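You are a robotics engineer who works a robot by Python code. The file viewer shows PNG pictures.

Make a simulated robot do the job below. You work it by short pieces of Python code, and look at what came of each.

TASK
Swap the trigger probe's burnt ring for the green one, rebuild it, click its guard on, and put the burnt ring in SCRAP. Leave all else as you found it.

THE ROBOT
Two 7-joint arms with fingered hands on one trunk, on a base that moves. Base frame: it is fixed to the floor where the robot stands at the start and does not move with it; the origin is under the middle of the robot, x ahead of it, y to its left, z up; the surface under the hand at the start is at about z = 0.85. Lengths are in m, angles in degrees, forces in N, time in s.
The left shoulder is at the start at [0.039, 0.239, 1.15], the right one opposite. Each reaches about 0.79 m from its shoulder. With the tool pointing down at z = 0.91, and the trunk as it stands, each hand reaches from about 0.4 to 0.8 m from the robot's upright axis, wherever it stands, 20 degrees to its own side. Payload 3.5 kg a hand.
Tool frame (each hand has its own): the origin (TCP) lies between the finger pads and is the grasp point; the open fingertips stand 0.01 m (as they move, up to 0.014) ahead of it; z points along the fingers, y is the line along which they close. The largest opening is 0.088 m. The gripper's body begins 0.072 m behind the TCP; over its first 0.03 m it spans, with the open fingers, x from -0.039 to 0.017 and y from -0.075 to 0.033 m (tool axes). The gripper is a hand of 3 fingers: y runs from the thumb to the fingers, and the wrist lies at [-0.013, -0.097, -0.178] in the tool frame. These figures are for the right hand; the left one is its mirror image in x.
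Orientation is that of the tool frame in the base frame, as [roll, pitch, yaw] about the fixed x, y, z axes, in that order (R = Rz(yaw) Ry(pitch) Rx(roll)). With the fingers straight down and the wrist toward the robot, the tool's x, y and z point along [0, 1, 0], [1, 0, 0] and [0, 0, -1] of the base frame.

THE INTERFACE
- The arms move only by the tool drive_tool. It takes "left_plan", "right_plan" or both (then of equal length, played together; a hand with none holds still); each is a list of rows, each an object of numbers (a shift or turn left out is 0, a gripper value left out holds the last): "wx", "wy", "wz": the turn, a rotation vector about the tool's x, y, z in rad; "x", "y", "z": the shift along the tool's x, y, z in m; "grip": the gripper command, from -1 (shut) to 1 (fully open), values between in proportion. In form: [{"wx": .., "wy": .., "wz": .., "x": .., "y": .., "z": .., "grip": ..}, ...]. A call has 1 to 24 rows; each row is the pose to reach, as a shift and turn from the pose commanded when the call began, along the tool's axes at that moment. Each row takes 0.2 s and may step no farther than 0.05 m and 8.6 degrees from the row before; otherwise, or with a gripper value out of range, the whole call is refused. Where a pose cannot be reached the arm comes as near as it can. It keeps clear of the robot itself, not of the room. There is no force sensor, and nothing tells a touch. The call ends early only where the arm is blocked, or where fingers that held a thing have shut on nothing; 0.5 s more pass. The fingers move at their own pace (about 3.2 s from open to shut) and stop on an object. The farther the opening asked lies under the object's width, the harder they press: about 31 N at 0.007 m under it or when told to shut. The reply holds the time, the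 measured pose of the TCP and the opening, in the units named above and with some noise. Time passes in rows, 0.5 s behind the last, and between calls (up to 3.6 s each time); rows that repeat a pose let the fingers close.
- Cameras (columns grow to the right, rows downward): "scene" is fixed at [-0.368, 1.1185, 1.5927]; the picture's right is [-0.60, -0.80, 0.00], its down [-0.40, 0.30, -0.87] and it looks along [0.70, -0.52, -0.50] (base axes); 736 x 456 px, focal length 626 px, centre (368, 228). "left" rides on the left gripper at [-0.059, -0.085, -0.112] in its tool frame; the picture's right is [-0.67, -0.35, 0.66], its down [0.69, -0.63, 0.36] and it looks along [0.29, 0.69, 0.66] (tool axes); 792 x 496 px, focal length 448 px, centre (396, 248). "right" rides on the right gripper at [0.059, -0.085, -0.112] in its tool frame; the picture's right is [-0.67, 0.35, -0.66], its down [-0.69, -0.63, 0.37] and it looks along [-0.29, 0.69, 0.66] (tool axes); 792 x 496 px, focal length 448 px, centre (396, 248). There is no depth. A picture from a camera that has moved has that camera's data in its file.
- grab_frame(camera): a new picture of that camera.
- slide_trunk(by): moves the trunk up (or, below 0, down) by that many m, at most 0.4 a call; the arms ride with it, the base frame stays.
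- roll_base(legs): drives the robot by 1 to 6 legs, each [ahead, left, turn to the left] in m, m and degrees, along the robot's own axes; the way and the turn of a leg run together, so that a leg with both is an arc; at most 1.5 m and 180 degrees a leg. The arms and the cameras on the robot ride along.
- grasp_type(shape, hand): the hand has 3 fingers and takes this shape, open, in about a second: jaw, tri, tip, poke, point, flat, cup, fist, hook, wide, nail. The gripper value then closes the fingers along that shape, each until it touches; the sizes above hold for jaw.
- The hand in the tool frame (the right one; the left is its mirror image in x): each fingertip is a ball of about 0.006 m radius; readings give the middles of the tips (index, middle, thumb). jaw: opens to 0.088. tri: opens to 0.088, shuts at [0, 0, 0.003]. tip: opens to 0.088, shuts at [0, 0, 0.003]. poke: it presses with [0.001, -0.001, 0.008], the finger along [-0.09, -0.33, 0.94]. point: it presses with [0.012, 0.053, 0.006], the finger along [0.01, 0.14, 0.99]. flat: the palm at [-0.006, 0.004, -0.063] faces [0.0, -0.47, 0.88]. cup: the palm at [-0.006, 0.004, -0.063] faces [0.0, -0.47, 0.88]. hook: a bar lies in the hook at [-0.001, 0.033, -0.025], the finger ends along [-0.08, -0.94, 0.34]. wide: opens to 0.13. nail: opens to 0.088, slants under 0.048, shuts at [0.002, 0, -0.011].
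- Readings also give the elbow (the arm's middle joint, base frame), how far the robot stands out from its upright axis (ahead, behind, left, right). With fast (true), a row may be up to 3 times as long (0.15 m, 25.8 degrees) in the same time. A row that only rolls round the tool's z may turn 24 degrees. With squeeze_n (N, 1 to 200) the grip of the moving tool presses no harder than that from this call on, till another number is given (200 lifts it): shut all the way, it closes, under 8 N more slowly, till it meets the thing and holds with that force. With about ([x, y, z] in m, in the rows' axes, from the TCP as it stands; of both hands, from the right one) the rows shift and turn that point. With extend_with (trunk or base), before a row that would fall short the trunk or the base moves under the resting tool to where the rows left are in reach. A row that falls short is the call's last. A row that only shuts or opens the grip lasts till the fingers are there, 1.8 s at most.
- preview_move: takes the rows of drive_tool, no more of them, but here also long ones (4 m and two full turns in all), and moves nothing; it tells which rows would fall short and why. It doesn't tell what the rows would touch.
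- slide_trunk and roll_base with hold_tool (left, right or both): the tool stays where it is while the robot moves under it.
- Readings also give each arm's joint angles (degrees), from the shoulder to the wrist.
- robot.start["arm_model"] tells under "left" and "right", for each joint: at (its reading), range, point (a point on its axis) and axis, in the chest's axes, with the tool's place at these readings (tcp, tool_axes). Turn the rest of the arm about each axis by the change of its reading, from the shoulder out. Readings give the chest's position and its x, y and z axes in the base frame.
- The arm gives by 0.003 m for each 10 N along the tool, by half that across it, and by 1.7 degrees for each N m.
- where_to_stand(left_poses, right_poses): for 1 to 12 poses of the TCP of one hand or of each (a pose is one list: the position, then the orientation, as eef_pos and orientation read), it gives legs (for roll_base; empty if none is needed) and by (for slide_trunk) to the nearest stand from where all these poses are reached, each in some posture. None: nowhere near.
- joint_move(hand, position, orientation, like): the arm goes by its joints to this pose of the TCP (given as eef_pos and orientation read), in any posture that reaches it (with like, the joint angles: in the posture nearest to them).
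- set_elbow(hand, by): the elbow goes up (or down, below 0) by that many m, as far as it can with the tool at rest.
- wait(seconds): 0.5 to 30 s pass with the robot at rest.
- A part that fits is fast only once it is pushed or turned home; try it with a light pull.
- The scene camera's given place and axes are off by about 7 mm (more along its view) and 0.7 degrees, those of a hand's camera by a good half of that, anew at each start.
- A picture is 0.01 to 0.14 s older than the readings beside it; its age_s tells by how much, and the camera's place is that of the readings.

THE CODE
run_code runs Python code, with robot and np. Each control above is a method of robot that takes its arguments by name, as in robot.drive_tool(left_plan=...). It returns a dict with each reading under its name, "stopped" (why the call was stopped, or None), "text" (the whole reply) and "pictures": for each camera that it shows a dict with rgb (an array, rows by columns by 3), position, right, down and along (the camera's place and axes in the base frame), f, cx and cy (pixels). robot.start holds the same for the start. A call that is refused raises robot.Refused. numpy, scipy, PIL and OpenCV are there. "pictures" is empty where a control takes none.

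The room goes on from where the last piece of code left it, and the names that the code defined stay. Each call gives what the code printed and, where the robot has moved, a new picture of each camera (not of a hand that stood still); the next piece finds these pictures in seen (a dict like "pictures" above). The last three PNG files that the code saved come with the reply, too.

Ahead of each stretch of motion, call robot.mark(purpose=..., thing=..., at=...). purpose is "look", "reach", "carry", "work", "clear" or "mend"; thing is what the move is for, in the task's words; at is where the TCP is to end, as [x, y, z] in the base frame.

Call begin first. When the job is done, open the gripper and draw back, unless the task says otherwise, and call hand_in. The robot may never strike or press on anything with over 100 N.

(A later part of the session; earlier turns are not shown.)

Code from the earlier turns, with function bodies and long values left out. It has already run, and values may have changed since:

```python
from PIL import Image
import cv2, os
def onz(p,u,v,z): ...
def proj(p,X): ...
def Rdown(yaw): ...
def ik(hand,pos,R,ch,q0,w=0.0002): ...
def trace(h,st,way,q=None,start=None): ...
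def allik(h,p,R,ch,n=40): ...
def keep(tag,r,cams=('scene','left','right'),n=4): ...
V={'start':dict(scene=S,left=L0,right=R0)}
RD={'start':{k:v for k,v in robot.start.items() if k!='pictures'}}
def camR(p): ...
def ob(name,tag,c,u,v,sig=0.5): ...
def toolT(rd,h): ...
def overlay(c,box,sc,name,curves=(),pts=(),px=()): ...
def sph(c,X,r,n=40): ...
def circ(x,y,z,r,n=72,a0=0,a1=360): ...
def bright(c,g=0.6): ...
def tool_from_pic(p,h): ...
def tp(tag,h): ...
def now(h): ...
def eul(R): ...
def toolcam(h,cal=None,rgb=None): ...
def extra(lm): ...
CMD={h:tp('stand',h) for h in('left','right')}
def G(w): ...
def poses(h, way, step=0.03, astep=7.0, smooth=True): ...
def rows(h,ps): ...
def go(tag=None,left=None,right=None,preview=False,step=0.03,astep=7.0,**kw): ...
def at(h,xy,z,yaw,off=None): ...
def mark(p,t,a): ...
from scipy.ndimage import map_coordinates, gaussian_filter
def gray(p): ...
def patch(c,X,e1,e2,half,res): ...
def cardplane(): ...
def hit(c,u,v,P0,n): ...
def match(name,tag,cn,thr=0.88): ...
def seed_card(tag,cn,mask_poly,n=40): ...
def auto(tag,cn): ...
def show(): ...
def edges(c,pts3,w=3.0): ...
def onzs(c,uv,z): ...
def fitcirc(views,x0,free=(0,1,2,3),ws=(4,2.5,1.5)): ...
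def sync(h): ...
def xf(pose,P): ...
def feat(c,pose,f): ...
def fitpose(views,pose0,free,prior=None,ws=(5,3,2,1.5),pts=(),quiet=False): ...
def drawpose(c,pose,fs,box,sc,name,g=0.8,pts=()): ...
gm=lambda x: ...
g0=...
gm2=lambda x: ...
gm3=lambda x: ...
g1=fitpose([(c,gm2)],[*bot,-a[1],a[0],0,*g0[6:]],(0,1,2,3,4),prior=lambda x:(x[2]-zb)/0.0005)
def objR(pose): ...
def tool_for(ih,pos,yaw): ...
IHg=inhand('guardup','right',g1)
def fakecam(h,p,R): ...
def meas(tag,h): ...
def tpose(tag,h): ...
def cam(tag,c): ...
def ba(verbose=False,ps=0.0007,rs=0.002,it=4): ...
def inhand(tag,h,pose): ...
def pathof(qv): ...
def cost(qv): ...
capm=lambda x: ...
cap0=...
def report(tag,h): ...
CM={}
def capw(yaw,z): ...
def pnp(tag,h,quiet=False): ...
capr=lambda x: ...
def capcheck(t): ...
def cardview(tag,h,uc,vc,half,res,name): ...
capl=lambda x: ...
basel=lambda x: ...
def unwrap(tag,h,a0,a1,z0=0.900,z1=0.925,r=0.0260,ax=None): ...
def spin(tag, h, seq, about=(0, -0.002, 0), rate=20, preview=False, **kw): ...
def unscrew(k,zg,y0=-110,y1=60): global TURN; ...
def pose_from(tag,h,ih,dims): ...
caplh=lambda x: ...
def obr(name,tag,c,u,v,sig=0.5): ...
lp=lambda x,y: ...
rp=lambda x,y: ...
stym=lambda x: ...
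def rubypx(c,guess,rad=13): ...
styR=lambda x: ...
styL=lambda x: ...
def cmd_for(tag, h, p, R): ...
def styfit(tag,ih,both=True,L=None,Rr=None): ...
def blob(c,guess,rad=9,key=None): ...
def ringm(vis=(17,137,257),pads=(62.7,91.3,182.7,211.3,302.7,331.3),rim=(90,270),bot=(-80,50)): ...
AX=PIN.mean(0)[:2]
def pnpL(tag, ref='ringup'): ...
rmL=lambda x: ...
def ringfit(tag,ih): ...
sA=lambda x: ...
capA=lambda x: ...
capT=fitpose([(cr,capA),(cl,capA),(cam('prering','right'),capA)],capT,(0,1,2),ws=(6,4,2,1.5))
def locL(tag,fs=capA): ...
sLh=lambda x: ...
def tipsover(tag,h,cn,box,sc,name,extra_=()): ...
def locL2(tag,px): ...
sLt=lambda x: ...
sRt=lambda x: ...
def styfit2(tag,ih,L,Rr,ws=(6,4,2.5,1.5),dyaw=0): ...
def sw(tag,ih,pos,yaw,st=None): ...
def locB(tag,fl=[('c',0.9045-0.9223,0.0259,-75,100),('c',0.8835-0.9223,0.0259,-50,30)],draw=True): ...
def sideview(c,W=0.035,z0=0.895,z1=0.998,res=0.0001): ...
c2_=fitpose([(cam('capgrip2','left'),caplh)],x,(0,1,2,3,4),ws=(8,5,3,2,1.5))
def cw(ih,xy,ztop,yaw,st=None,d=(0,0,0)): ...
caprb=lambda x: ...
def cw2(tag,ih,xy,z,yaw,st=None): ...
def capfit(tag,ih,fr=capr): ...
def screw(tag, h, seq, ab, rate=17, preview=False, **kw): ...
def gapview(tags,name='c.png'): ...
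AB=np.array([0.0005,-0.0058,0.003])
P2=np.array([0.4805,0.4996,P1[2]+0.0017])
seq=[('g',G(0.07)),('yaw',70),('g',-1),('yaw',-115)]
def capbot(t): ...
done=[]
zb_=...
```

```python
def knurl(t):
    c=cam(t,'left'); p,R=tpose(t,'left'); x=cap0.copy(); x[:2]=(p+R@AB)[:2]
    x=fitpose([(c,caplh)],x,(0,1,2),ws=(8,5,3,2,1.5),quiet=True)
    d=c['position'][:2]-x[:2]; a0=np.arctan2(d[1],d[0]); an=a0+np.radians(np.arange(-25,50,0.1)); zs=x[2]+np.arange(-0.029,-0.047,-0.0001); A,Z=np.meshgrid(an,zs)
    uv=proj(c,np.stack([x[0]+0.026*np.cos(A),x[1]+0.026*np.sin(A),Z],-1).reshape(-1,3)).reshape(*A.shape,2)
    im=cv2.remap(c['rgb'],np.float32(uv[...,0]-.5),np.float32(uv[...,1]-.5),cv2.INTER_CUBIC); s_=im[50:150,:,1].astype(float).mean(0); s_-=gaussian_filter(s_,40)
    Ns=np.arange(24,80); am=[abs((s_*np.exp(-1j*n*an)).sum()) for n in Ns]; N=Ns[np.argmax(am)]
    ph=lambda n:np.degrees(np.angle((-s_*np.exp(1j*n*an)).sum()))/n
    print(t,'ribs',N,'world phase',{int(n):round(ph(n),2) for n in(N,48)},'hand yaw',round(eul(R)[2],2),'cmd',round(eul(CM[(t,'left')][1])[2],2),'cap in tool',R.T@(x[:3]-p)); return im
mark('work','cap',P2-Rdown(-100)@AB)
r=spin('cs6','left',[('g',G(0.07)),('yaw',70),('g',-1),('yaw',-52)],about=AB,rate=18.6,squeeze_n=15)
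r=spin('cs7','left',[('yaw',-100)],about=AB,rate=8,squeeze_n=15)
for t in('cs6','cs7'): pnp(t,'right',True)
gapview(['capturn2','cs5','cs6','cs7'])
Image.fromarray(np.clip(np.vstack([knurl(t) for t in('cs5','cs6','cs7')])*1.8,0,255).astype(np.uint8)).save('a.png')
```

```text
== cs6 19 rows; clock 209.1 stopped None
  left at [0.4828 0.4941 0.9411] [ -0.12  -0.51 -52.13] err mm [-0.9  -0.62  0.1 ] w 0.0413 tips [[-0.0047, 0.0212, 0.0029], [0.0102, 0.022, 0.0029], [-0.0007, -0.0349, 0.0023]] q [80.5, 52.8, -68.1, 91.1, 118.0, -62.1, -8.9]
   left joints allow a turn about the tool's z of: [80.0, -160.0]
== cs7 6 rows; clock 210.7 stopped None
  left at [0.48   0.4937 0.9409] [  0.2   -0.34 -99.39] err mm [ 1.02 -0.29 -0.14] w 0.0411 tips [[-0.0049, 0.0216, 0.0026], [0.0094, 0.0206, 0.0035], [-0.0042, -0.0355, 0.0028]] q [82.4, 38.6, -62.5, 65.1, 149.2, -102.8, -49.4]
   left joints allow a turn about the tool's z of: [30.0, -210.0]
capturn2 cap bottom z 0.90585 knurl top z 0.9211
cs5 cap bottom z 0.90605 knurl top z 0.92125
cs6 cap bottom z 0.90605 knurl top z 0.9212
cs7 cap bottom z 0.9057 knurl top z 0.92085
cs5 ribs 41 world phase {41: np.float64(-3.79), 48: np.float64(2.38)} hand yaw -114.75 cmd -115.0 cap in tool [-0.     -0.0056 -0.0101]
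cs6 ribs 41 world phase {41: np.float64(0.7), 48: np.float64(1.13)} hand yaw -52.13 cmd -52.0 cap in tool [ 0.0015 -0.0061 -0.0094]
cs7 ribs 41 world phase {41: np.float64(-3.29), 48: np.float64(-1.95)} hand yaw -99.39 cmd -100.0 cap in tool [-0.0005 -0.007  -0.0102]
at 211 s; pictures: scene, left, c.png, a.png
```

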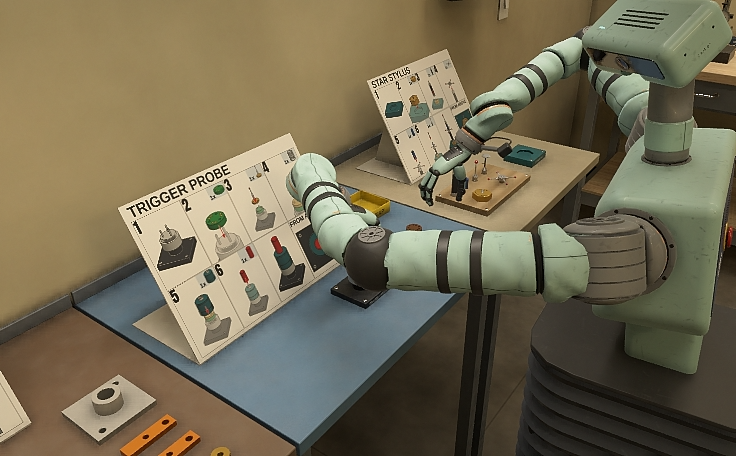

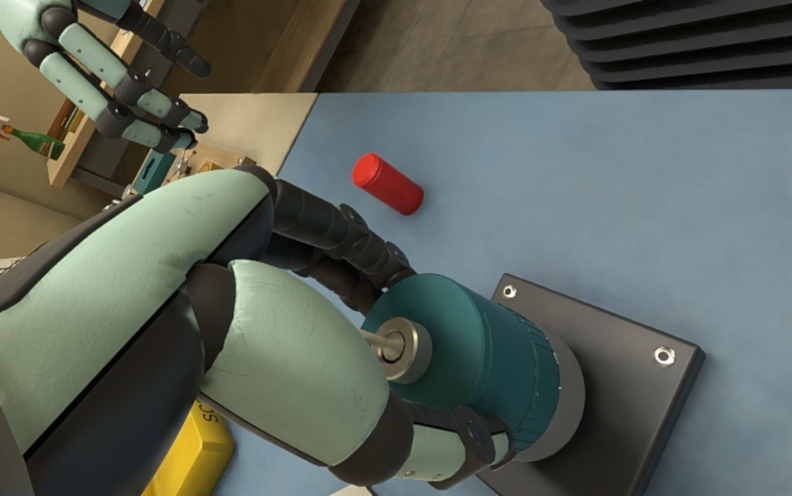

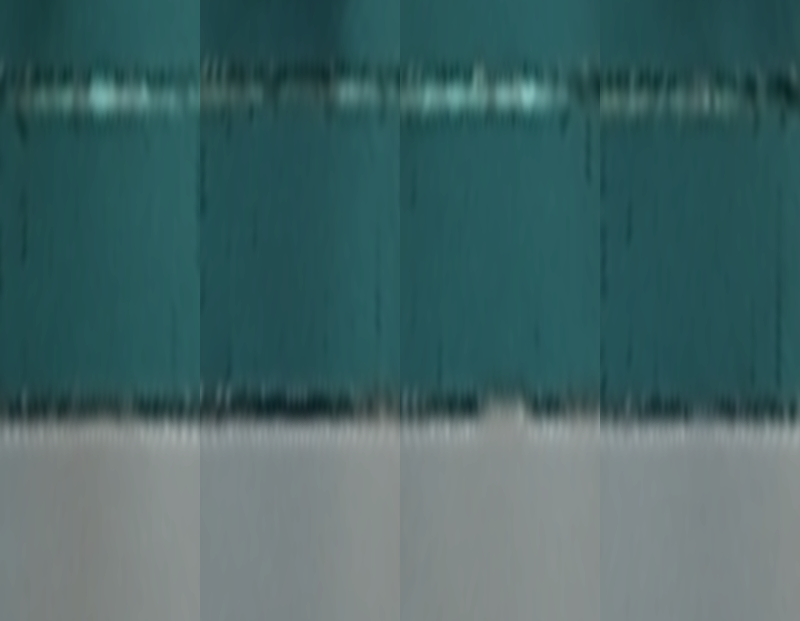

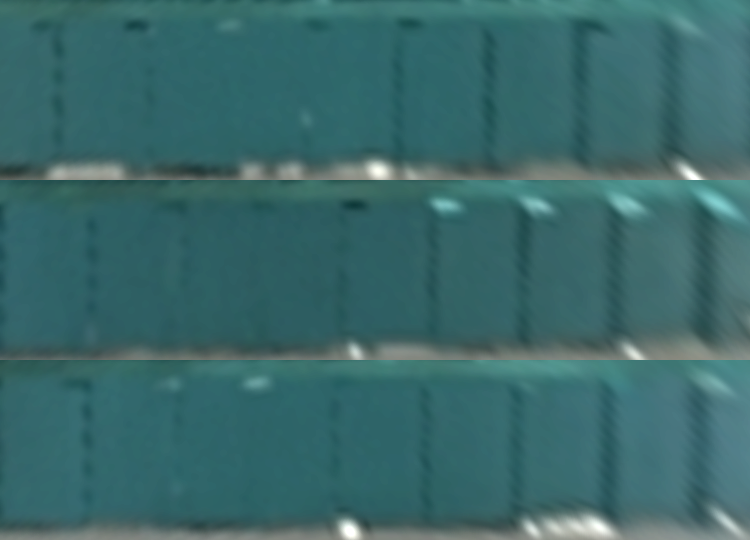

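```python
r=spin('cs8','left',[('yaw',-113.5)],about=AB,rate=4.5,squeeze_n=18)
pnp('cs8','right',True)
gapview(['capturn2','cs6','cs7','cs8'])
def knurlW(t,a_c=None):
    c=cam(t,'left'); p,R=tpose(t,'left'); x=cap0.copy(); x[:2]=(p+R@AB)[:2]
    x=fitpose([(c,caplh)],x,(0,1,2),ws=(10,8,5,3,2,1.5),quiet=True)
    d=c['position'][:2]-x[:2]; a0=np.arctan2(d[1],d[0]) if a_c is None else a_c; an=a0+np.radians(np.arange(-25,50,0.1)); zs=x[2]+np.arange(-0.029,-0.047,-0.0001); A,Z=np.meshgrid(an,zs)
    uv=proj(c,np.stack([x[0]+0.026*np.cos(A),x[1]+0.026*np.sin(A),Z],-1).reshape(-1,3)).reshape(*A.shape,2)
    im=cv2.remap(c['rgb'],np.float32(uv[...,0]-.5),np.float32(uv[...,1]-.5),cv2.INTER_CUBIC); s_=im[50:150,:,1].astype(float).mean(0); s_-=gaussian_filter(s_,40)
    print(t,'world phase',round(np.degrees(np.angle((-s_*np.exp(1j*40*an)).sum()))/40,2),'hand yaw',round(eul(R)[2],2),'cap in tool',R.T@(x[:3]-p)); return im,a0
a_c=knurlW('cs7')[1]-0.1
Image.fromarray(np.clip(np.vstack([knurlW(t,a_c)[0] for t in('cs7','cs8')])*1.8,0,255).astype(np.uint8)).save('a.png')
knurlW('cs6'); AB_=AB.copy(); AB=np.array([0,-0.002,0.003]); knurlW('capgrip'); knurlW('cappull'); AB=AB_
```

```text
== cs8 3 rows; clock 211.8 stopped None
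  left at [0.4783 0.4946 0.942 ] [   0.23   -0.43 -112.87] err mm [0.57 0.11 0.94] w 0.0414 tips [[-0.0051, 0.0214, 0.0025], [0.0094, 0.0206, 0.0035], [-0.003, -0.0356, 0.0026]] q [84.7, 34.0, -63.3, 57.4, 156.0, -115.9, -55.9]
   left joints allow a turn about the tool's z of: [20.0, -230.0]
capturn2 cap bottom z 0.90585 knurl top z 0.9211
cs6 cap bottom z 0.90605 knurl top z 0.9212
cs7 cap bottom z 0.9057 knurl top z 0.92085
cs8 cap bottom z 0.9057 knurl top z 0.9208
cs7 world phase 1.83 hand yaw -99.39 cap in tool [-0.0005 -0.007  -0.0102]
cs7 world phase 2.28 hand yaw -99.39 cap in tool [-0.0005 -0.007  -0.0102]
cs8 world phase 4.42 hand yaw -112.87 cap in tool [-0.0004 -0.0073 -0.0101]
cs6 world phase -4.22 hand yaw -52.13 cap in tool [ 0.0015 -0.006  -0.0094]
capgrip world phase -1.92 hand yaw -20.09 cap in tool [ 0.0004 -0.0015 -0.01  ]
cappull world phase -1.67 hand yaw -20.13 cap in tool [ 0.0001 -0.0014 -0.0086]
at 212 s; pictures: scene, left, c.png, a.png
```

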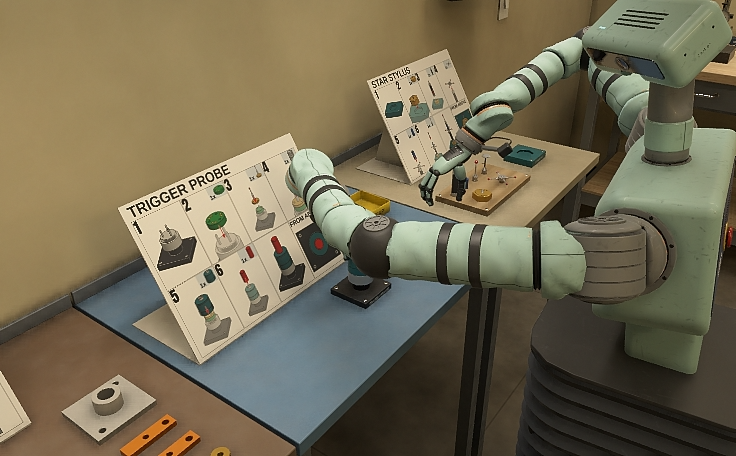

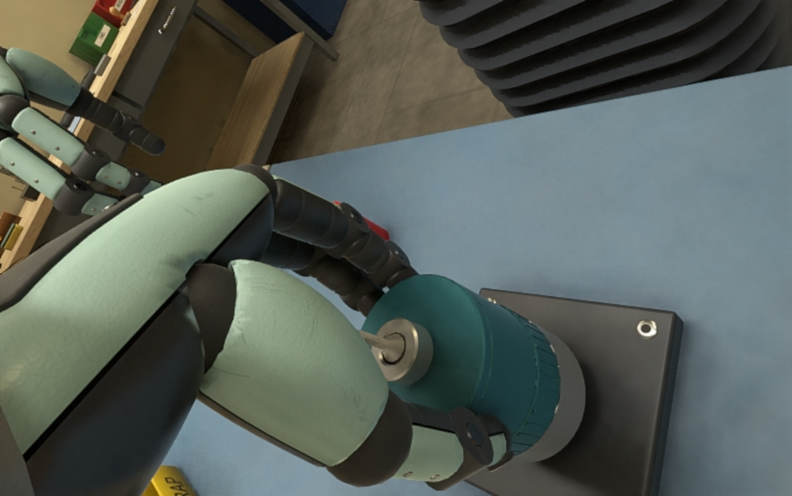

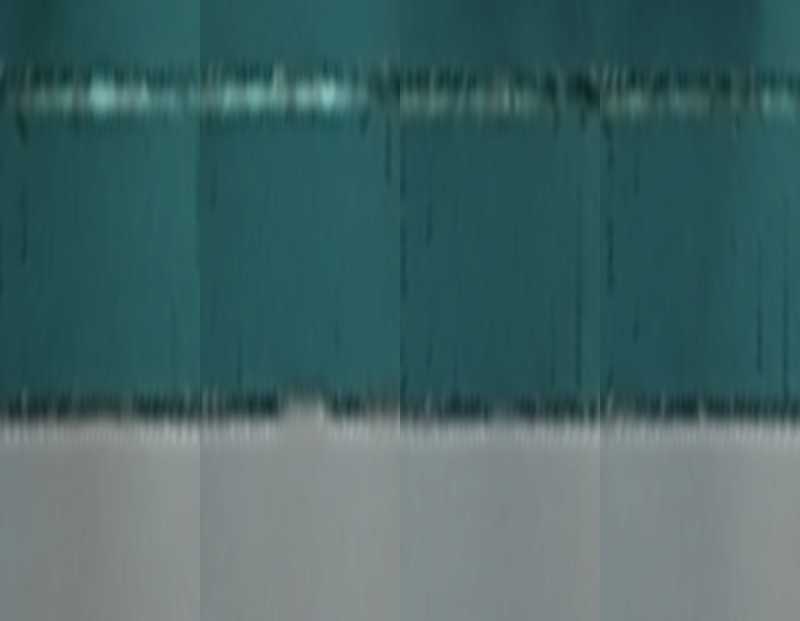

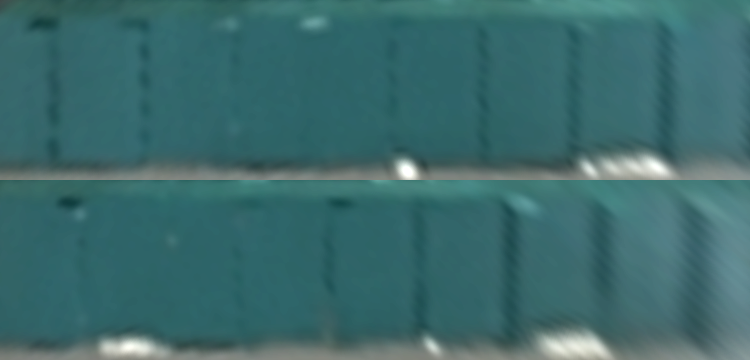

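```python
def ribphase(t):
    c=cam(t,'left'); p,R=tpose(t,'left'); best=None
    x0=cap0.copy()
    if t in('capup','capover'): x0[:3]=p+R@[0,-0.005,-0.0105]
    if t=='capgrip2': x0[:3]=c2_[:3]
    if t in('capdown','precap3'): x0[:3]=capT[:3]
    else:
        try:
            if t not in('capup','capover','capgrip2'): pnp(t,'right',True); x0[2]+=max(0,capbot(t)-0.9057)
        except Exception: pass
    x=fitpose([(c,caplh)],x0,(0,1,2),ws=(10,8,5,3,2,1.5),quiet=True)
    d=c['position'][:2]-x[:2]; a0=np.arctan2(d[1],d[0]); an=a0+np.radians(np.arange(8,44,0.1)); zs=x[2]+np.arange(-0.034,-0.044,-0.0002); A,Z=np.meshgrid(an,zs)
    uv=proj(c,np.stack([x[0]+0.026*np.cos(A),x[1]+0.026*np.sin(A),Z],-1).reshape(-1,3)).reshape(*A.shape,2)
    im=cv2.remap(c['rgb'],np.float32(uv[...,0]-.5),np.float32(uv[...,1]-.5),cv2.INTER_CUBIC); s_=im[:,:,1].astype(float).mean(0); s_-=gaussian_filter(s_,40)
    z=(-s_*np.exp(1j*40*an)).sum(); return np.degrees(np.angle(z))/40,eul(R)[2],abs(z),im
tags=['capgrip','cappull','capturn1','capturn2','cappull2','capturn3','capre1','capturn4','capre2','capun2','capre3','capun3','capre4','capun4','capre5','capun5','capre6','capun6','capup','capdown','precap3','capgrip2','capover','capthr4','cs1','cs2','cs3','cs4','cs5','cs6','cs7','cs8']
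nom={'cs2':-195,'cs3':-185,'cs4':-185,'cs5':-185,'cs6':-122}; tot=0; prev=None; ims=[]
for t in tags:
    ph,yw,am,im=ribphase(t); ims.append(im[:30])
    if prev:
        dn=nom.get(t,0 if t.startswith('capre') else yw-prev[1]); sl=(ph-prev[0]-dn+4.5)%9-4.5; tot+=dn+sl
        print(t,'nominal',round(dn,1),'diff',round(sl,1),'total',round(tot,1),'amp',round(am),'yaw lag',round(yw-eul(CM[(t,'left')][1])[2],2) if (t,'left') in CM else None,'thumb x',RD[t]['left_fingertips'][2][0])
    prev=(ph,yw)
Image.fromarray(np.clip(np.vstack(ims)*1.8,0,255).astype(np.uint8)).save('a.png')
Image.fromarray(np.hstack([cv2.resize(V[t]['left']['rgb'][200:496,330:600],None,fx=2,fy=2,interpolation=cv2.INTER_CUBIC) for t in('cs6','cs7','cs8')])).save('b.png')
```

```text
cappull nominal -0.0 diff 0.3 total 0.3 amp 366 yaw lag -0.13 thumb x 0.0
capturn1 nominal 30.1 diff -1.1 total 29.3 amp 499 yaw lag -0.01 thumb x -0.0008
capturn2 nominal 45.2 diff -0.3 total 74.2 amp 563 yaw lag 0.17 thumb x 0.0003
cappull2 nominal -0.2 diff 0.3 total 74.3 amp 454 yaw lag -0.01 thumb x 0.0003
capturn3 nominal 35.0 diff -0.5 total 108.8 amp 402 yaw lag -0.05 thumb x -0.0008
capre1 nominal 0 diff -0.0 total 108.8 amp 391 yaw lag 0.03 thumb x 0.0003
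capturn4 nominal 165.0 diff 0.5 total 274.3 amp 467 yaw lag 0.06 thumb x -0.0004
capre2 nominal 0 diff 0.1 total 274.4 amp 520 yaw lag 0.09 thumb x -0.0013
capun2 nominal 169.2 diff -1.2 total 442.4 amp 573 yaw lag -0.66 thumb x 0.0007
capre3 nominal 0 diff 1.1 total 443.5 amp 448 yaw lag 0.16 thumb x 0.0002
capun3 nominal 169.7 diff 0.7 total 613.8 amp 487 yaw lag -0.16 thumb x -0.0011
capre4 nominal 0 diff 0.2 total 614.1 amp 357 yaw lag 0.06 thumb x 0.0009
capun4 nominal 170.0 diff -1.1 total 783.0 amp 382 yaw lag 0.03 thumb x -0.0002
capre5 nominal 0 diff 1.1 total 784.1 amp 432 yaw lag 0.05 thumb x 0.0006
capun5 nominal 169.5 diff 0.4 total 954.0 amp 424 yaw lag -0.42 thumb x -0.0001
capre6 nominal 0 diff 0.6 total 954.6 amp 436 yaw lag 0.2 thumb x -0.0005
capun6 nominal 169.9 diff -4.0 total 1120.5 amp 367 yaw lag 0.09 thumb x -0.0011
capup nominal -0.0 diff 4.5 total 1124.9 amp 498 yaw lag 0.05 thumb x 0.0001
capdown nominal -49.8 diff -0.5 total 1074.6 amp 422 yaw lag 0.3 thumb x -0.0002
precap3 nominal -0.4 diff 0.5 total 1074.8 amp 386 yaw lag -0.07 thumb x -0.0007
capgrip2 nominal 0.0 diff -0.9 total 1073.9 amp 386 yaw lag -0.06 thumb x 0.0005
capover nominal 50.1 diff 1.1 total 1125.1 amp 544 yaw lag 0.03 thumb x 0.0005
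capthr4 nominal -0.0 diff -1.1 total 1124.0 amp 495 yaw lag 0.05 thumb x 0.0005
cs1 nominal -169.8 diff 1.8 total 956.0 amp 351 yaw lag 0.24 thumb x -0.0018
cs2 nominal -195 diff 1.3 total 762.4 amp 385 yaw lag -0.29 thumb x 0.0001
cs3 nominal -185 diff 2.3 total 579.7 amp 430 yaw lag 0.32 thumb x -0.0013
cs4 nominal -185 diff -1.2 total 393.5 amp 407 yaw lag 0.02 thumb x 0.0001
cs5 nominal -185 diff 2.1 total 210.6 amp 432 yaw lag 0.25 thumb x -0.0003
cs6 nominal -122 diff -0.8 total 87.8 amp 386 yaw lag -0.13 thumb x -0.0007
cs7 nominal -47.3 diff -0.9 total 39.7 amp 360 yaw lag 0.61 thumb x -0.0042
cs8 nominal -13.5 diff -1.8 total 24.4 amp 430 yaw lag 0.63 thumb x -0.003
at 212 s; pictures: a.png, b.png
```

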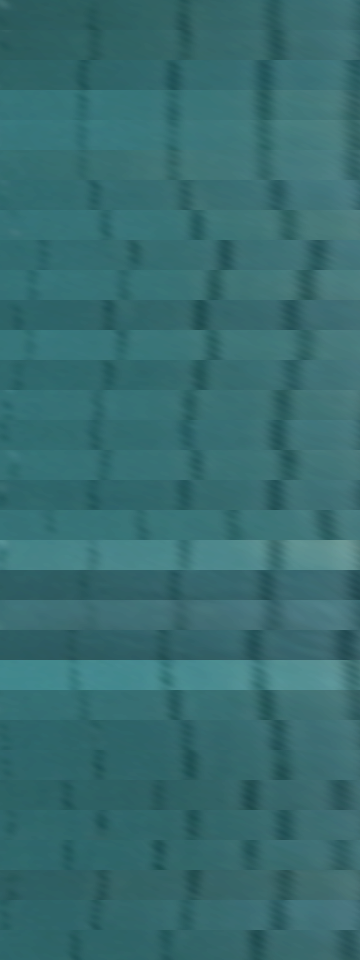

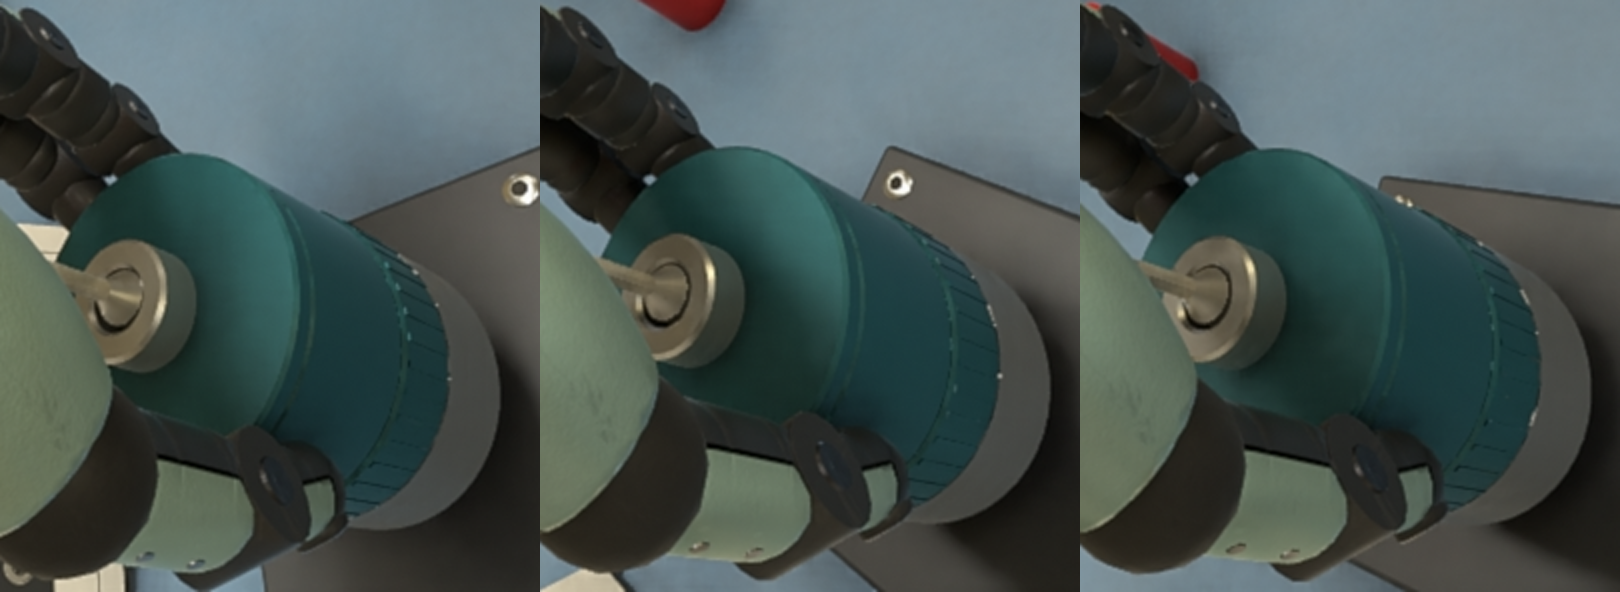

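```python
mark('work','cap',P2-Rdown(-90)@AB)
r=spin('cs9','left',[('g',G(0.068)),('yaw',-30),('g',-1),('yaw',-40),('yaw',-50),('yaw',-59),('yaw',-67),('yaw',-75)],about=AB,rate=17,squeeze_n=20)
r=spin('cs10','left',[('yaw',-88.5)],about=AB,rate=4.5,squeeze_n=20)
for t in('cs8','cs9','cs10'): print(t,ribphase(t)[:3])
print('start',ribphase('capgrip')[:3])
gapview(['cs7','cs8','cs9','cs10'])
Image.fromarray(np.hstack([cv2.resize(V[t]['left']['rgb'][200:496,330:600],None,fx=2,fy=2,interpolation=cv2.INTER_CUBIC) for t in('cs8','cs9','cs10')])).save('b.png')
```

```text
== cs9 12 rows; clock 217.8 stopped None
  left at [0.4768 0.4907 0.9418] [ -0.29  -0.34 -74.43] err mm [-4.68 -3.2   0.75] w 0.0354 tips [[-0.0062, 0.018, 0.0032], [0.0091, 0.0207, 0.0037], [-0.01, -0.0315, 0.0031]] q [78.6, 46.2, -61.9, 79.8, 134.1, -80.9, -31.1]
   left joints allow a turn about the tool's z of: [60.0, -190.0]
== cs10 3 rows; clock 218.8 stopped None
  left at [0.4757 0.4916 0.9412] [ -0.02  -0.25 -88.17] err mm [-4.41 -2.19  0.15] w 0.0317 tips [[-0.0062, 0.018, 0.0032], [0.0099, 0.0195, 0.0033], [-0.0165, -0.0285, 0.0017]] q [79.8, 42.1, -61.0, 72.4, 142.1, -93.1, -41.3]
   left joints allow a turn about the tool's z of: [40.0, -200.0]
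cs8 (np.float64(4.420414878828324), np.float64(-112.87), np.float64(429.7336077825893))
cs9 (np.float64(4.485902500064496), np.float64(-74.43), np.float64(359.8650771099219))
cs10 (np.float64(3.76314739188195), np.float64(-88.17), np.float64(439.43608954512945))
start (np.float64(-1.9648782083573066), np.float64(-20.09), np.float64(352.4303214586202))
cs7 cap bottom z 0.9057 knurl top z 0.92085
cs8 cap bottom z 0.9057 knurl top z 0.9208
cs9 cap bottom z 0.90555 knurl top z 0.9207
cs10 cap bottom z 0.9055 knurl top z 0.9207
at 219 s; pictures: scene, left, c.png, b.png
```

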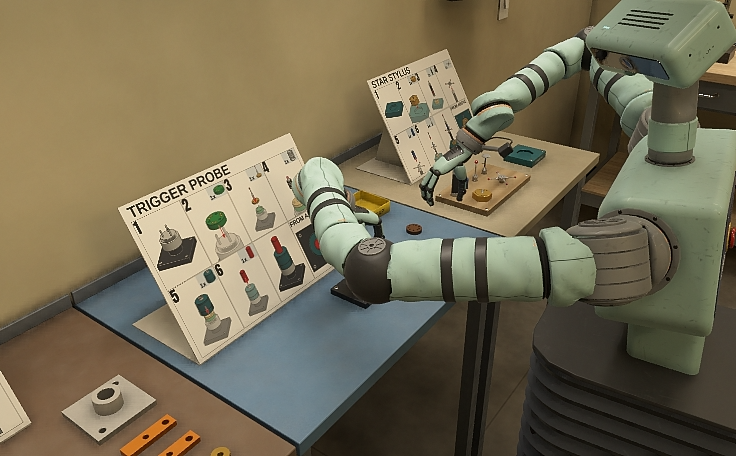

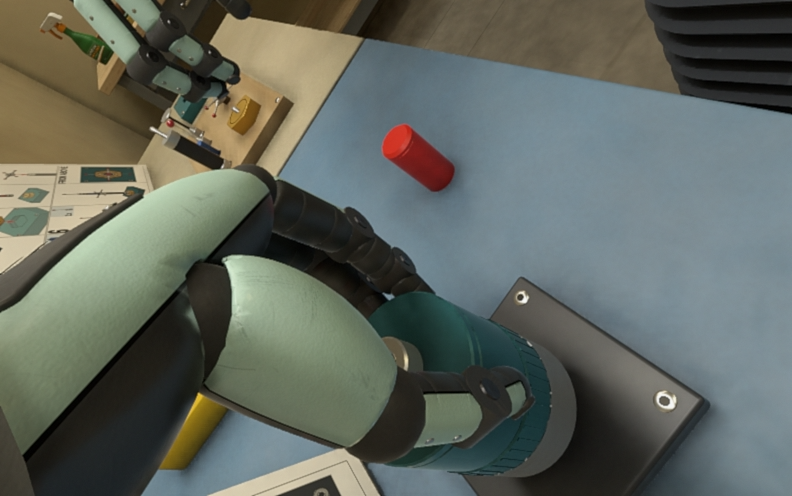

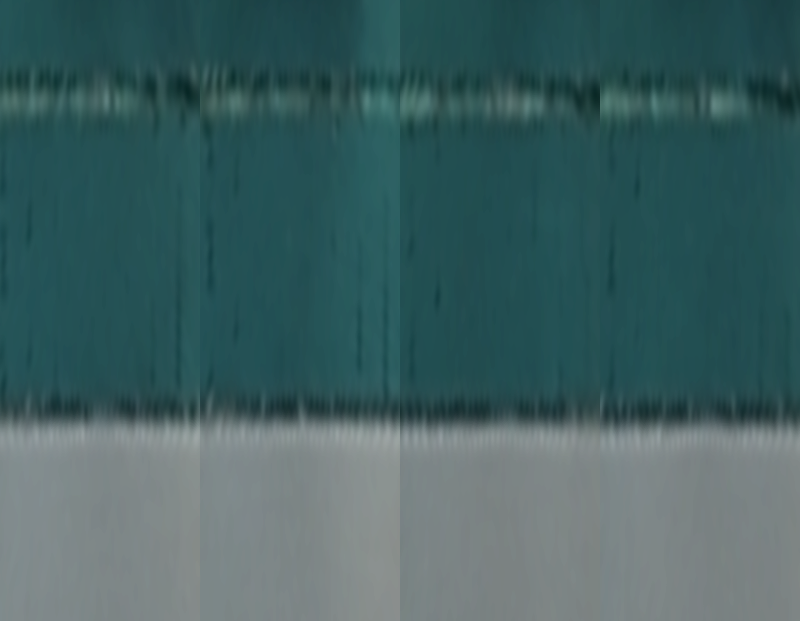

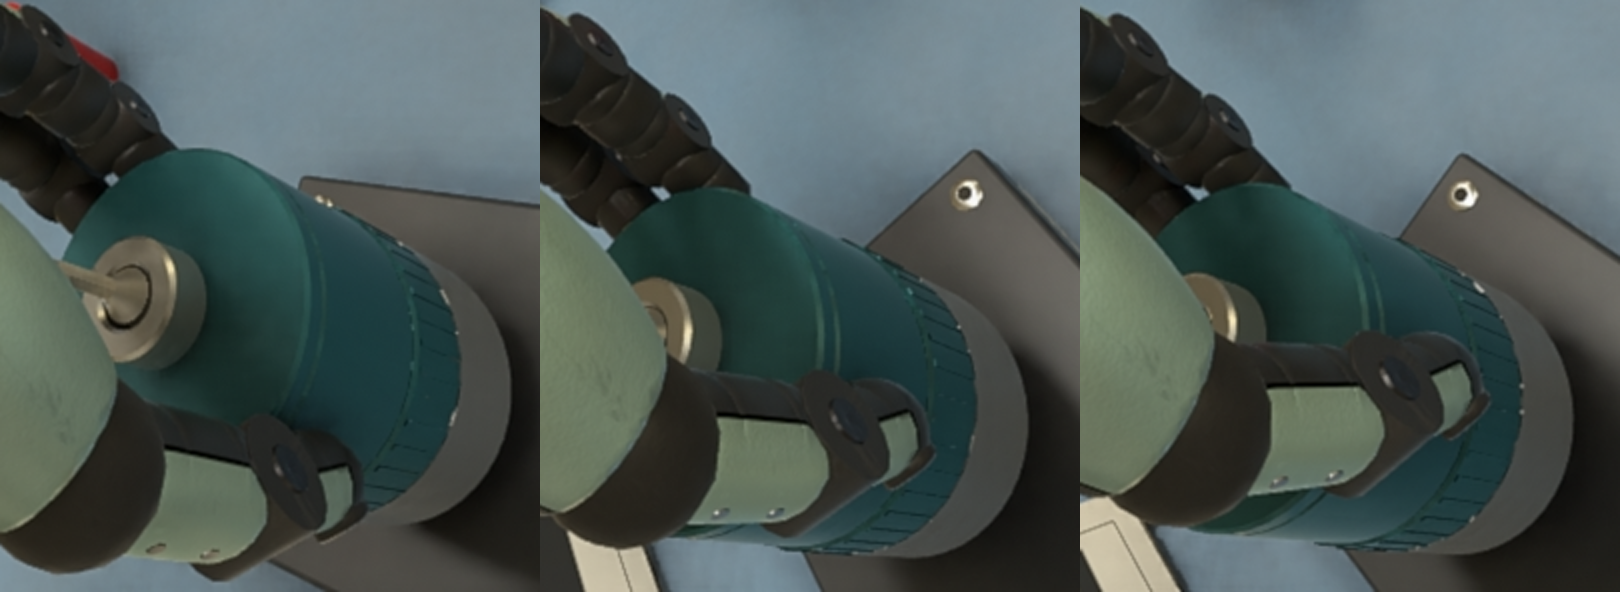

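```python
print(RD['cs10']['text'])
print(g0,g1,IHg)
t='cs5'; gT=g0.copy(); gT[:5]=[0.456,0.335,0.851,0,0]
c=cam(t,'right'); top_=onz(c,237,260,0.898); print(top_); gT[:2]=top_[:2]
gA=lambda x:[('c',0,0.0118,-70,70),('s',0.004,0.040,0.0118,1),('s',0.004,0.040,0.0118,-1)]
gT=fitpose([(cam('cs5','right'),gA),(cam('styrel','left'),gA),(cam('styon1','left'),gA)],gT,(0,1,2),ws=(6,4,2,1.5))
drawpose(cam('cs5','right'),gT,gm,(150,210,300,330),7,'a.png')
for t in('guardgrip2','guardup','guardover'): print(t,RD[t]['right_fingertips'])
Image.fromarray(np.hstack([cv2.resize(V[t]['right']['rgb'][200:496,230:500],None,fx=2,fy=2,interpolation=cv2.INTER_CUBIC) for t in('guardgrip2','guardup','guardover')])).save('b.png')
```

```text
clock: 218.8
left_eef_pos: [0.476, 0.4909, 0.9414]
left_orientation: [179.8, 0.0, 1.8]
left_gripper_width: 0.0317
left_shape: jaw
left_fingertips: [[-0.0062, 0.018, 0.0032], [0.0099, 0.0195, 0.0033], [-0.0165, -0.0285, 0.0017]]
left_joint angles: [79.8, 42.1, -61.0, 72.4, 142.1, -93.1, -41.3]
left_elbow: [0.2086, 0.6694, 1.1118]
right_eef_pos: [0.4826, 0.2778, 0.9897]
right_orientation: [179.7, -0.3, 158.2]
right_gripper_width: 0.0517
right_shape: jaw
right_fingertips: [[0.0048, 0.0326, 0.0027], [-0.0093, 0.0319, 0.0035], [-0.0007, -0.0337, 0.0029]]
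right_joint angles: [108.4, 74.1, -99.6, 125.1, -113.3, 43.4, -154.1]
right_elbow: [0.4336, -0.0907, 1.2623]
left joints allow a turn about the tool's z of: [40.0, -200.0]
trunk travel left (down, up): [-0.225, 0.23]
robot x, y, heading: [0.017, 0.2156, 22.7]
stands out: [0.635, 0.245, 0.417, 0.516]
chest position: [0.0288, 0.2196, 1.1485]
chest axes: [[0.914, 0.3806, -0.1403], [-0.3844, 0.9232, 0.0003], [0.1296, 0.0536, 0.9901]]
[0.4778 0.499  0.9559 0.     0.     0.     0.0119 0.0446 0.0472 0.0103] [ 0.477   0.4976  1.0118  0.085  -0.0291  0.      0.0119  0.0446  0.0472  0.0103] (array([-0.0009, -0.0034,  0.0284]), array([[-0.6454,  0.7626, -0.0439],
       [ 0.7633,  0.6419, -0.0721],
       [-0.0268, -0.0801, -0.9964]]))
[0.4566 0.3346 0.898 ]
pose [0.45713, 0.33565, 0.85092] tilt [0. 0.] yaw 0.0 [0.01186, 0.04465, 0.0472, 0.01031] med 0.35 n 204 sd [0.0001 0.0001 0.0002]
guardgrip2 [[0.005, 0.013, 0.003], [-0.0093, 0.0143, 0.0028], [0.0004, -0.0174, 0.0021]]
guardup [[0.005, 0.012, 0.003], [-0.0091, 0.0137, 0.0036], [-0.0007, -0.0177, 0.0021]]
guardover [[0.005, 0.012, 0.003], [-0.0086, 0.0134, 0.004], [0.0003, -0.0169, 0.002]]
at 219 s; pictures: a.png, b.png
```

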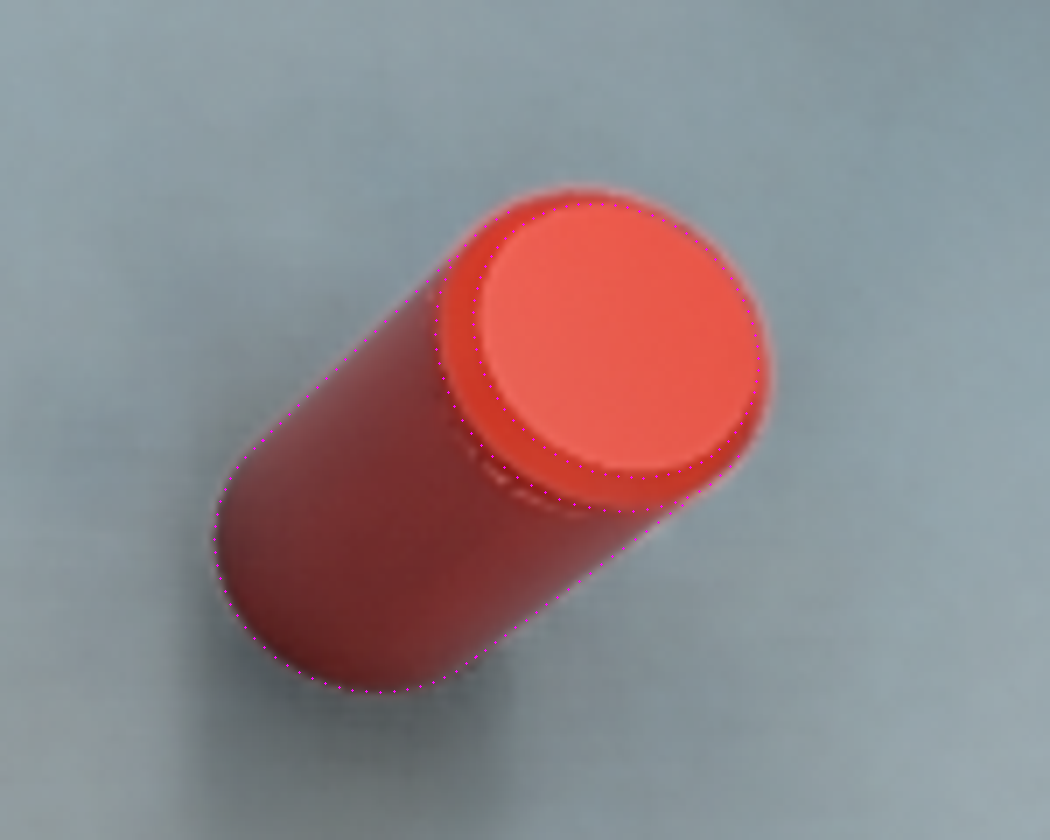

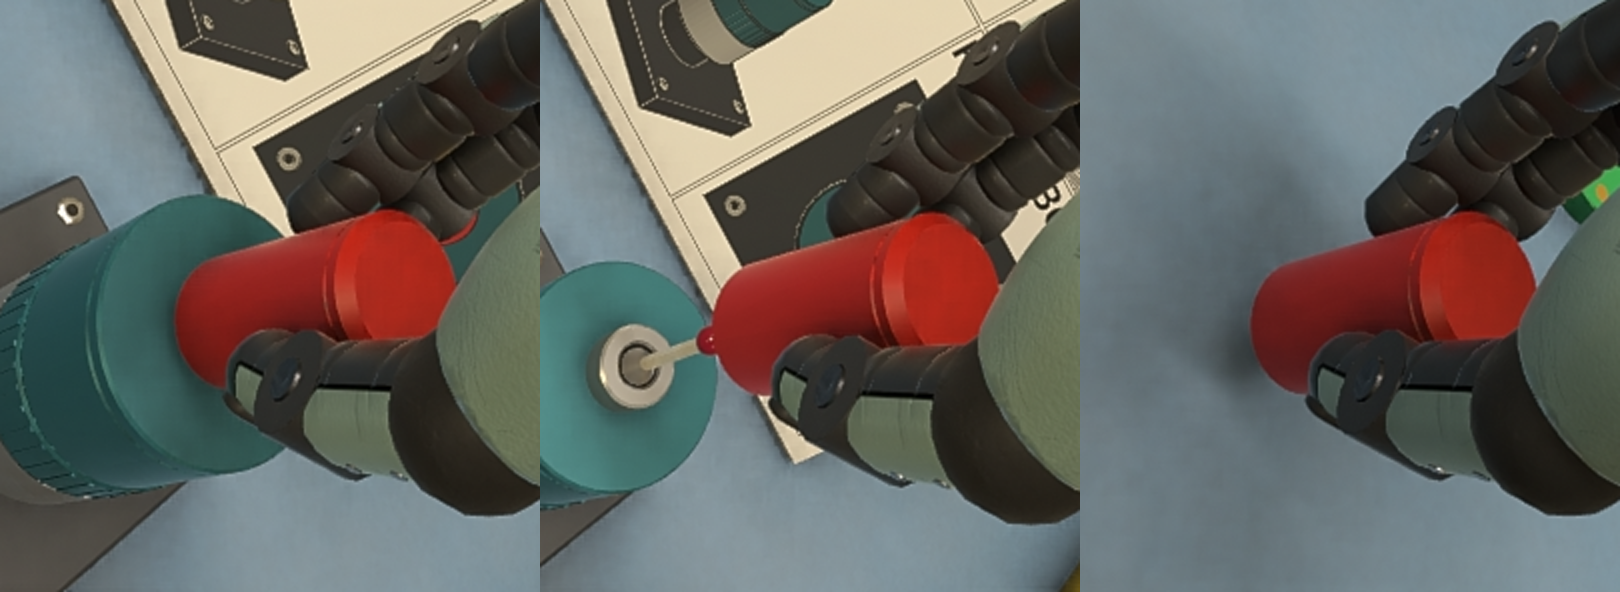

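```python
LWp=np.array([0.44,0.635,1.02]); LWy=-75
print(proj(fakecam('left',LWp,Rdown(LWy)),np.array([[*AX,z] for z in(0.87,0.95,1.0,1.05)])))
p,R=CMD['left']
OG=np.array([-0.001,-0.002,0]); pgr=at('right',gT[:2],0.882,40,OG)-np.array([-0.001,0.0015,0.0005])
lw=[(p,None,G(0.078)),(p+[0,0.002,0.03],None,None,0.015),(p+[0,0.004,0.075],-85,None,0.025),(np.array([0.468,0.54,1.025]),-82,None),(LWp,LWy,None)]
pr0=CMD['right'][0]
rw=[(pr0,None,None),(pgr+[0.004,-0.008,0.055],45,G(0.044),0.012),(pgr+[0,0,0.032],40,G(0.044),0.009)]
go(left=lw,right=rw,preview=True)
mark('clear','cap',LWp)
r=go('capopen',left=lw[:1])
print(RD['capopen']['left_fingertips'])
if r['left_gripper_width']>0.066:
    mark('reach','guard',pgr)
    r=go('preguard2',left=lw[1:],right=rw[1:])
    pnp('preguard2','right'); pnp('preguard2','left')
    x=fitpose([(cam('preguard2','right'),gm2)],gT,(0,1,2),ws=(6,4,2,1.5),prior=lambda y:(y[:3]-gT[:3])/0.002)
    print(inhand('preguard2','right',x)[0])
    drawpose(cam('preguard2','right'),x,gm2,(200,250,450,450),5,'a.png')
```

```text
[[466.2764 249.044 ]
 [398.3263 204.4397]
 [341.711  167.2758]
 [268.4572 119.19  ]]
12 rows every row is in reach
left fingertips at the last pose, as now bent (base frame): [[0.439, 0.617, 1.017], [0.455, 0.619, 1.017], [0.417, 0.658, 1.018]]
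right fingertips at the last pose, as now bent (base frame): [[0.479, 0.362, 0.91], [0.488, 0.352, 0.909], [0.432, 0.317, 0.91]]
== capopen 1 rows; clock 220.5 stopped None trunk [-0.225, 0.23]
  left at [0.4796 0.4939 0.9412] [  0.04   0.08 -88.54] err mm [-0.58  0.12  0.2 ] w 0.0795 tips [[-0.0051, 0.0434, 0.0041], [0.0102, 0.0449, 0.0038], [-0.0004, -0.0461, 0.0031]] q [80.1, 41.9, -61.0, 71.9, 142.2, -93.6, -41.6]
   left joints allow a turn about the tool's z of: [40.0, -200.0]
[[-0.0051, 0.0434, 0.0041], [0.0102, 0.0449, 0.0038], [-0.0004, -0.0461, 0.0031]]
== preguard2 11 rows; clock 223.6 stopped None trunk [-0.225, 0.23]
  left at [0.4398 0.6369 1.0213] [ -0.21  -0.13 -75.38] err mm [-0.21  1.92  1.34] w 0.0793 tips [[-0.0052, 0.0449, 0.003], [0.0102, 0.0449, 0.0038], [-0.0004, -0.0461, 0.0031]] q [81.5, 61.2, -57.3, 71.5, 154.3, -103.1, -37.2]
   left joints allow a turn about the tool's z of: [20.0, -200.0]
  right at [0.457  0.3384 0.9132] [ 0.17 -0.02 40.35] err mm [-1.98  2.24 -0.33] w 0.0438 tips [[0.0056, 0.0272, 0.0029], [-0.0094, 0.0283, 0.0044], [0.0001, -0.0294, 0.0025]] q [102.3, 51.2, -100.4, 124.5, -153.8, 71.7, -104.8]
   right joints allow a turn about the tool's z of: [330.0, -40.0]
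preguard2 right true [0.4581 0.3383 0.9131] [ 0.16 -0.02 40.36] marks 2 med 0.94 true-cmd [-0.9  2.1 -0.4]
preguard2 left true [0.4397 0.6363 1.0214] [ -0.21  -0.15 -75.41] marks 2 med 0.26 true-cmd [-0.27  1.33  1.43]
pose [0.45716, 0.33543, 0.8529] tilt [0. 0.] yaw 0.0 [0.01186, 0.04465, 0.0472, 0.01031] med 0.12 n 110 sd [0.0003 0.0001 0.0005]
[-0.0017 -0.0026  0.0602]
at 224 s; pictures: scene, right, left, a.png
```

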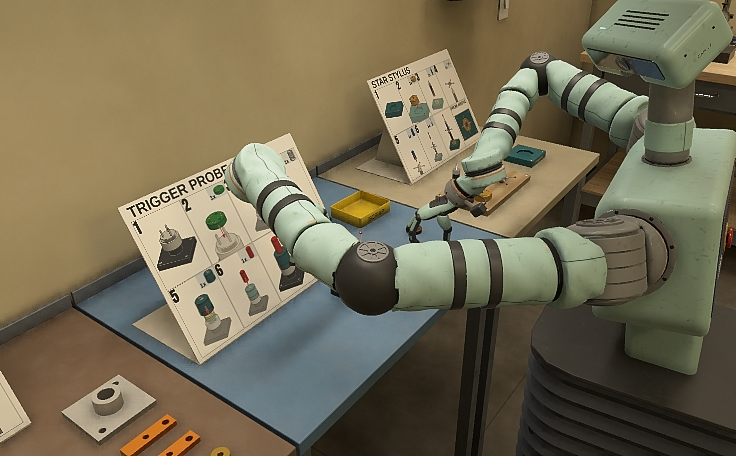

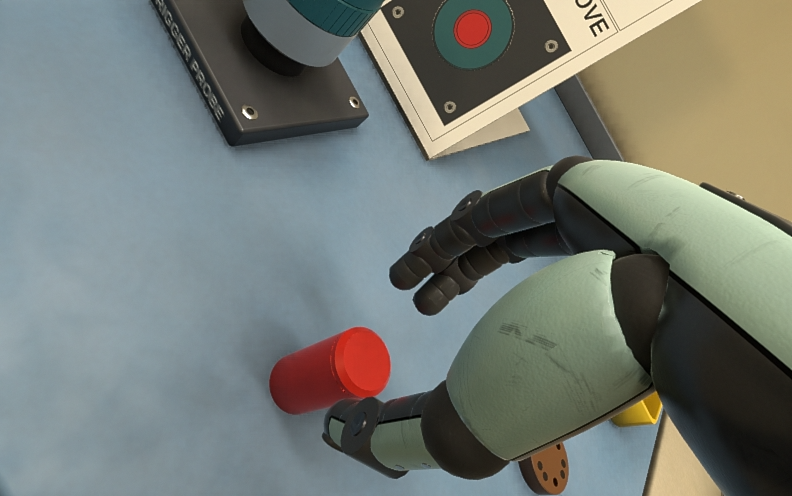

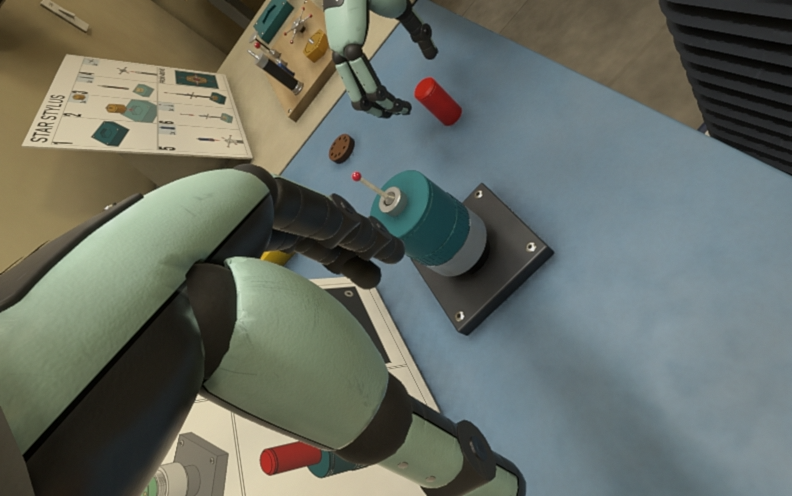

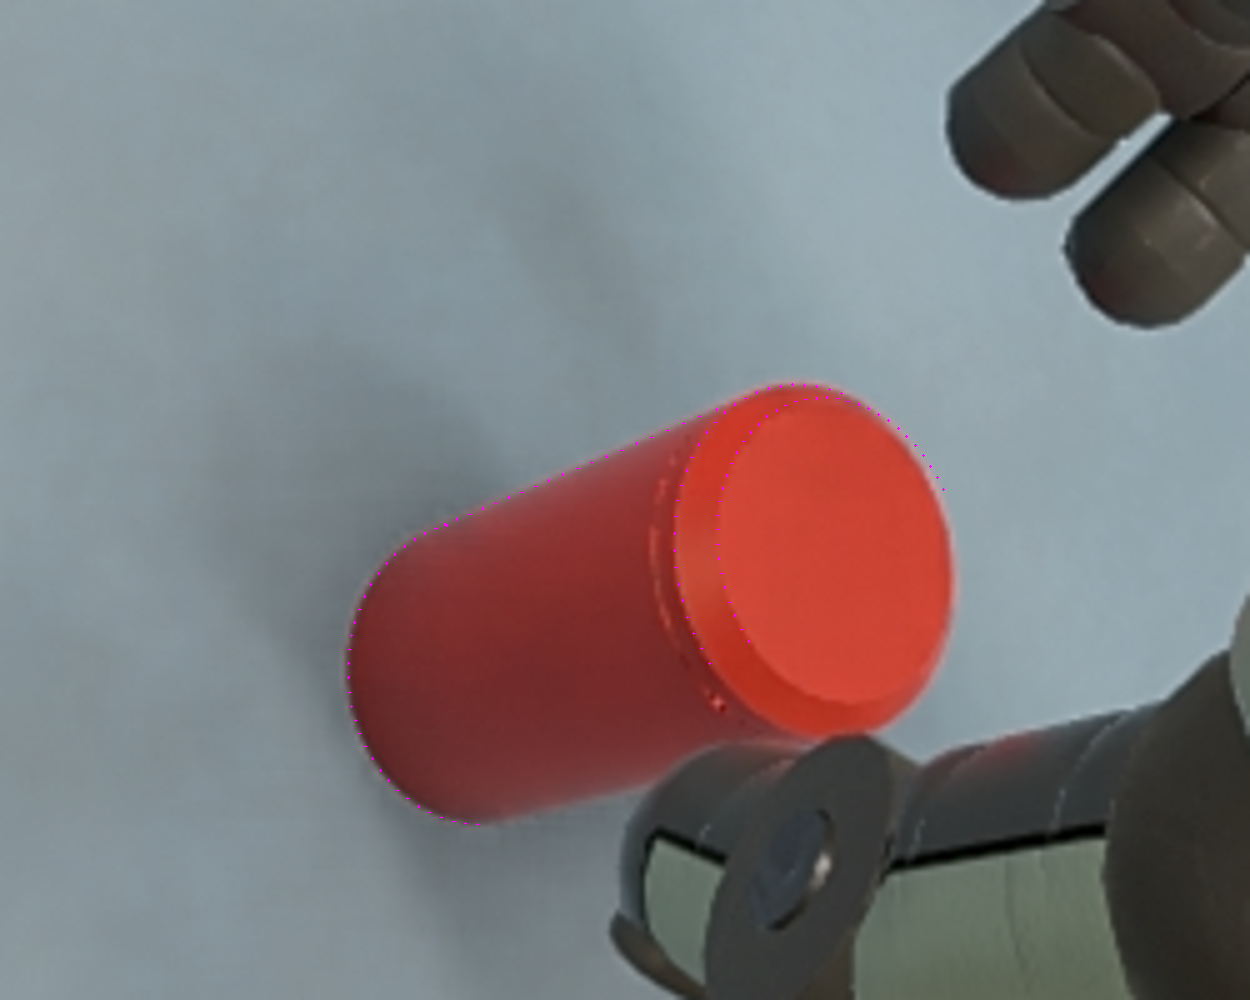

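```python
pg3=pgr+Rdown(40)@[-0.001,-0.0006,0]+[0,0,0.001]
mark('reach','guard',pg3)
r=go('ggrip',right=[(pg3+[0,0,0.014],40,G(0.038),0.009),(pg3,40,G(0.032),0.007),(pg3,40,-1)],squeeze_n=8)
pnp('ggrip','right'); pnp('ggrip','left',True)
gq=fitpose([(cam('ggrip','right'),gm2)],gT,(0,1,2,3,4),ws=(8,6,4,2,1.5))
IHq=inhand('ggrip','right',gq); print(IHq[0],IHq[0]+IHq[1]@[0,0,0.028])
drawpose(cam('ggrip','right'),gq,gm2,(250,250,500,450),5,'a.png')
```

```text
== ggrip 5 rows; clock 226.2 stopped None trunk [-0.225, 0.23]
  right at [0.4575 0.3369 0.8812] [ 0.2  -0.05 40.3 ] err mm [-1.66  1.82 -1.28] w 0.0174 tips [[0.0054, 0.0139, 0.0036], [-0.0088, 0.0153, 0.0026], [0.0003, -0.0163, 0.0025]] q [98.5, 49.2, -102.1, 123.0, -159.2, 71.2, -102.4]
   right joints allow a turn about the tool's z of: [330.0, -40.0]
ggrip right true [0.4583 0.3372 0.8814] [ 0.22 -0.04 40.32] marks 2 med 0.69 true-cmd [-0.92  2.19 -1.08]
pose [0.45754, 0.33543, 0.85278] tilt [ 0.01 -0.17] yaw 0.0 [0.01186, 0.04465, 0.0472, 0.01031] med 0.18 n 105 sd [0.0005 0.0001 0.0009 0.0035 0.0072]
[-0.001  -0.0018  0.0286] [-0.0009 -0.0018  0.0006]
at 226 s; pictures: scene, right, a.png
```

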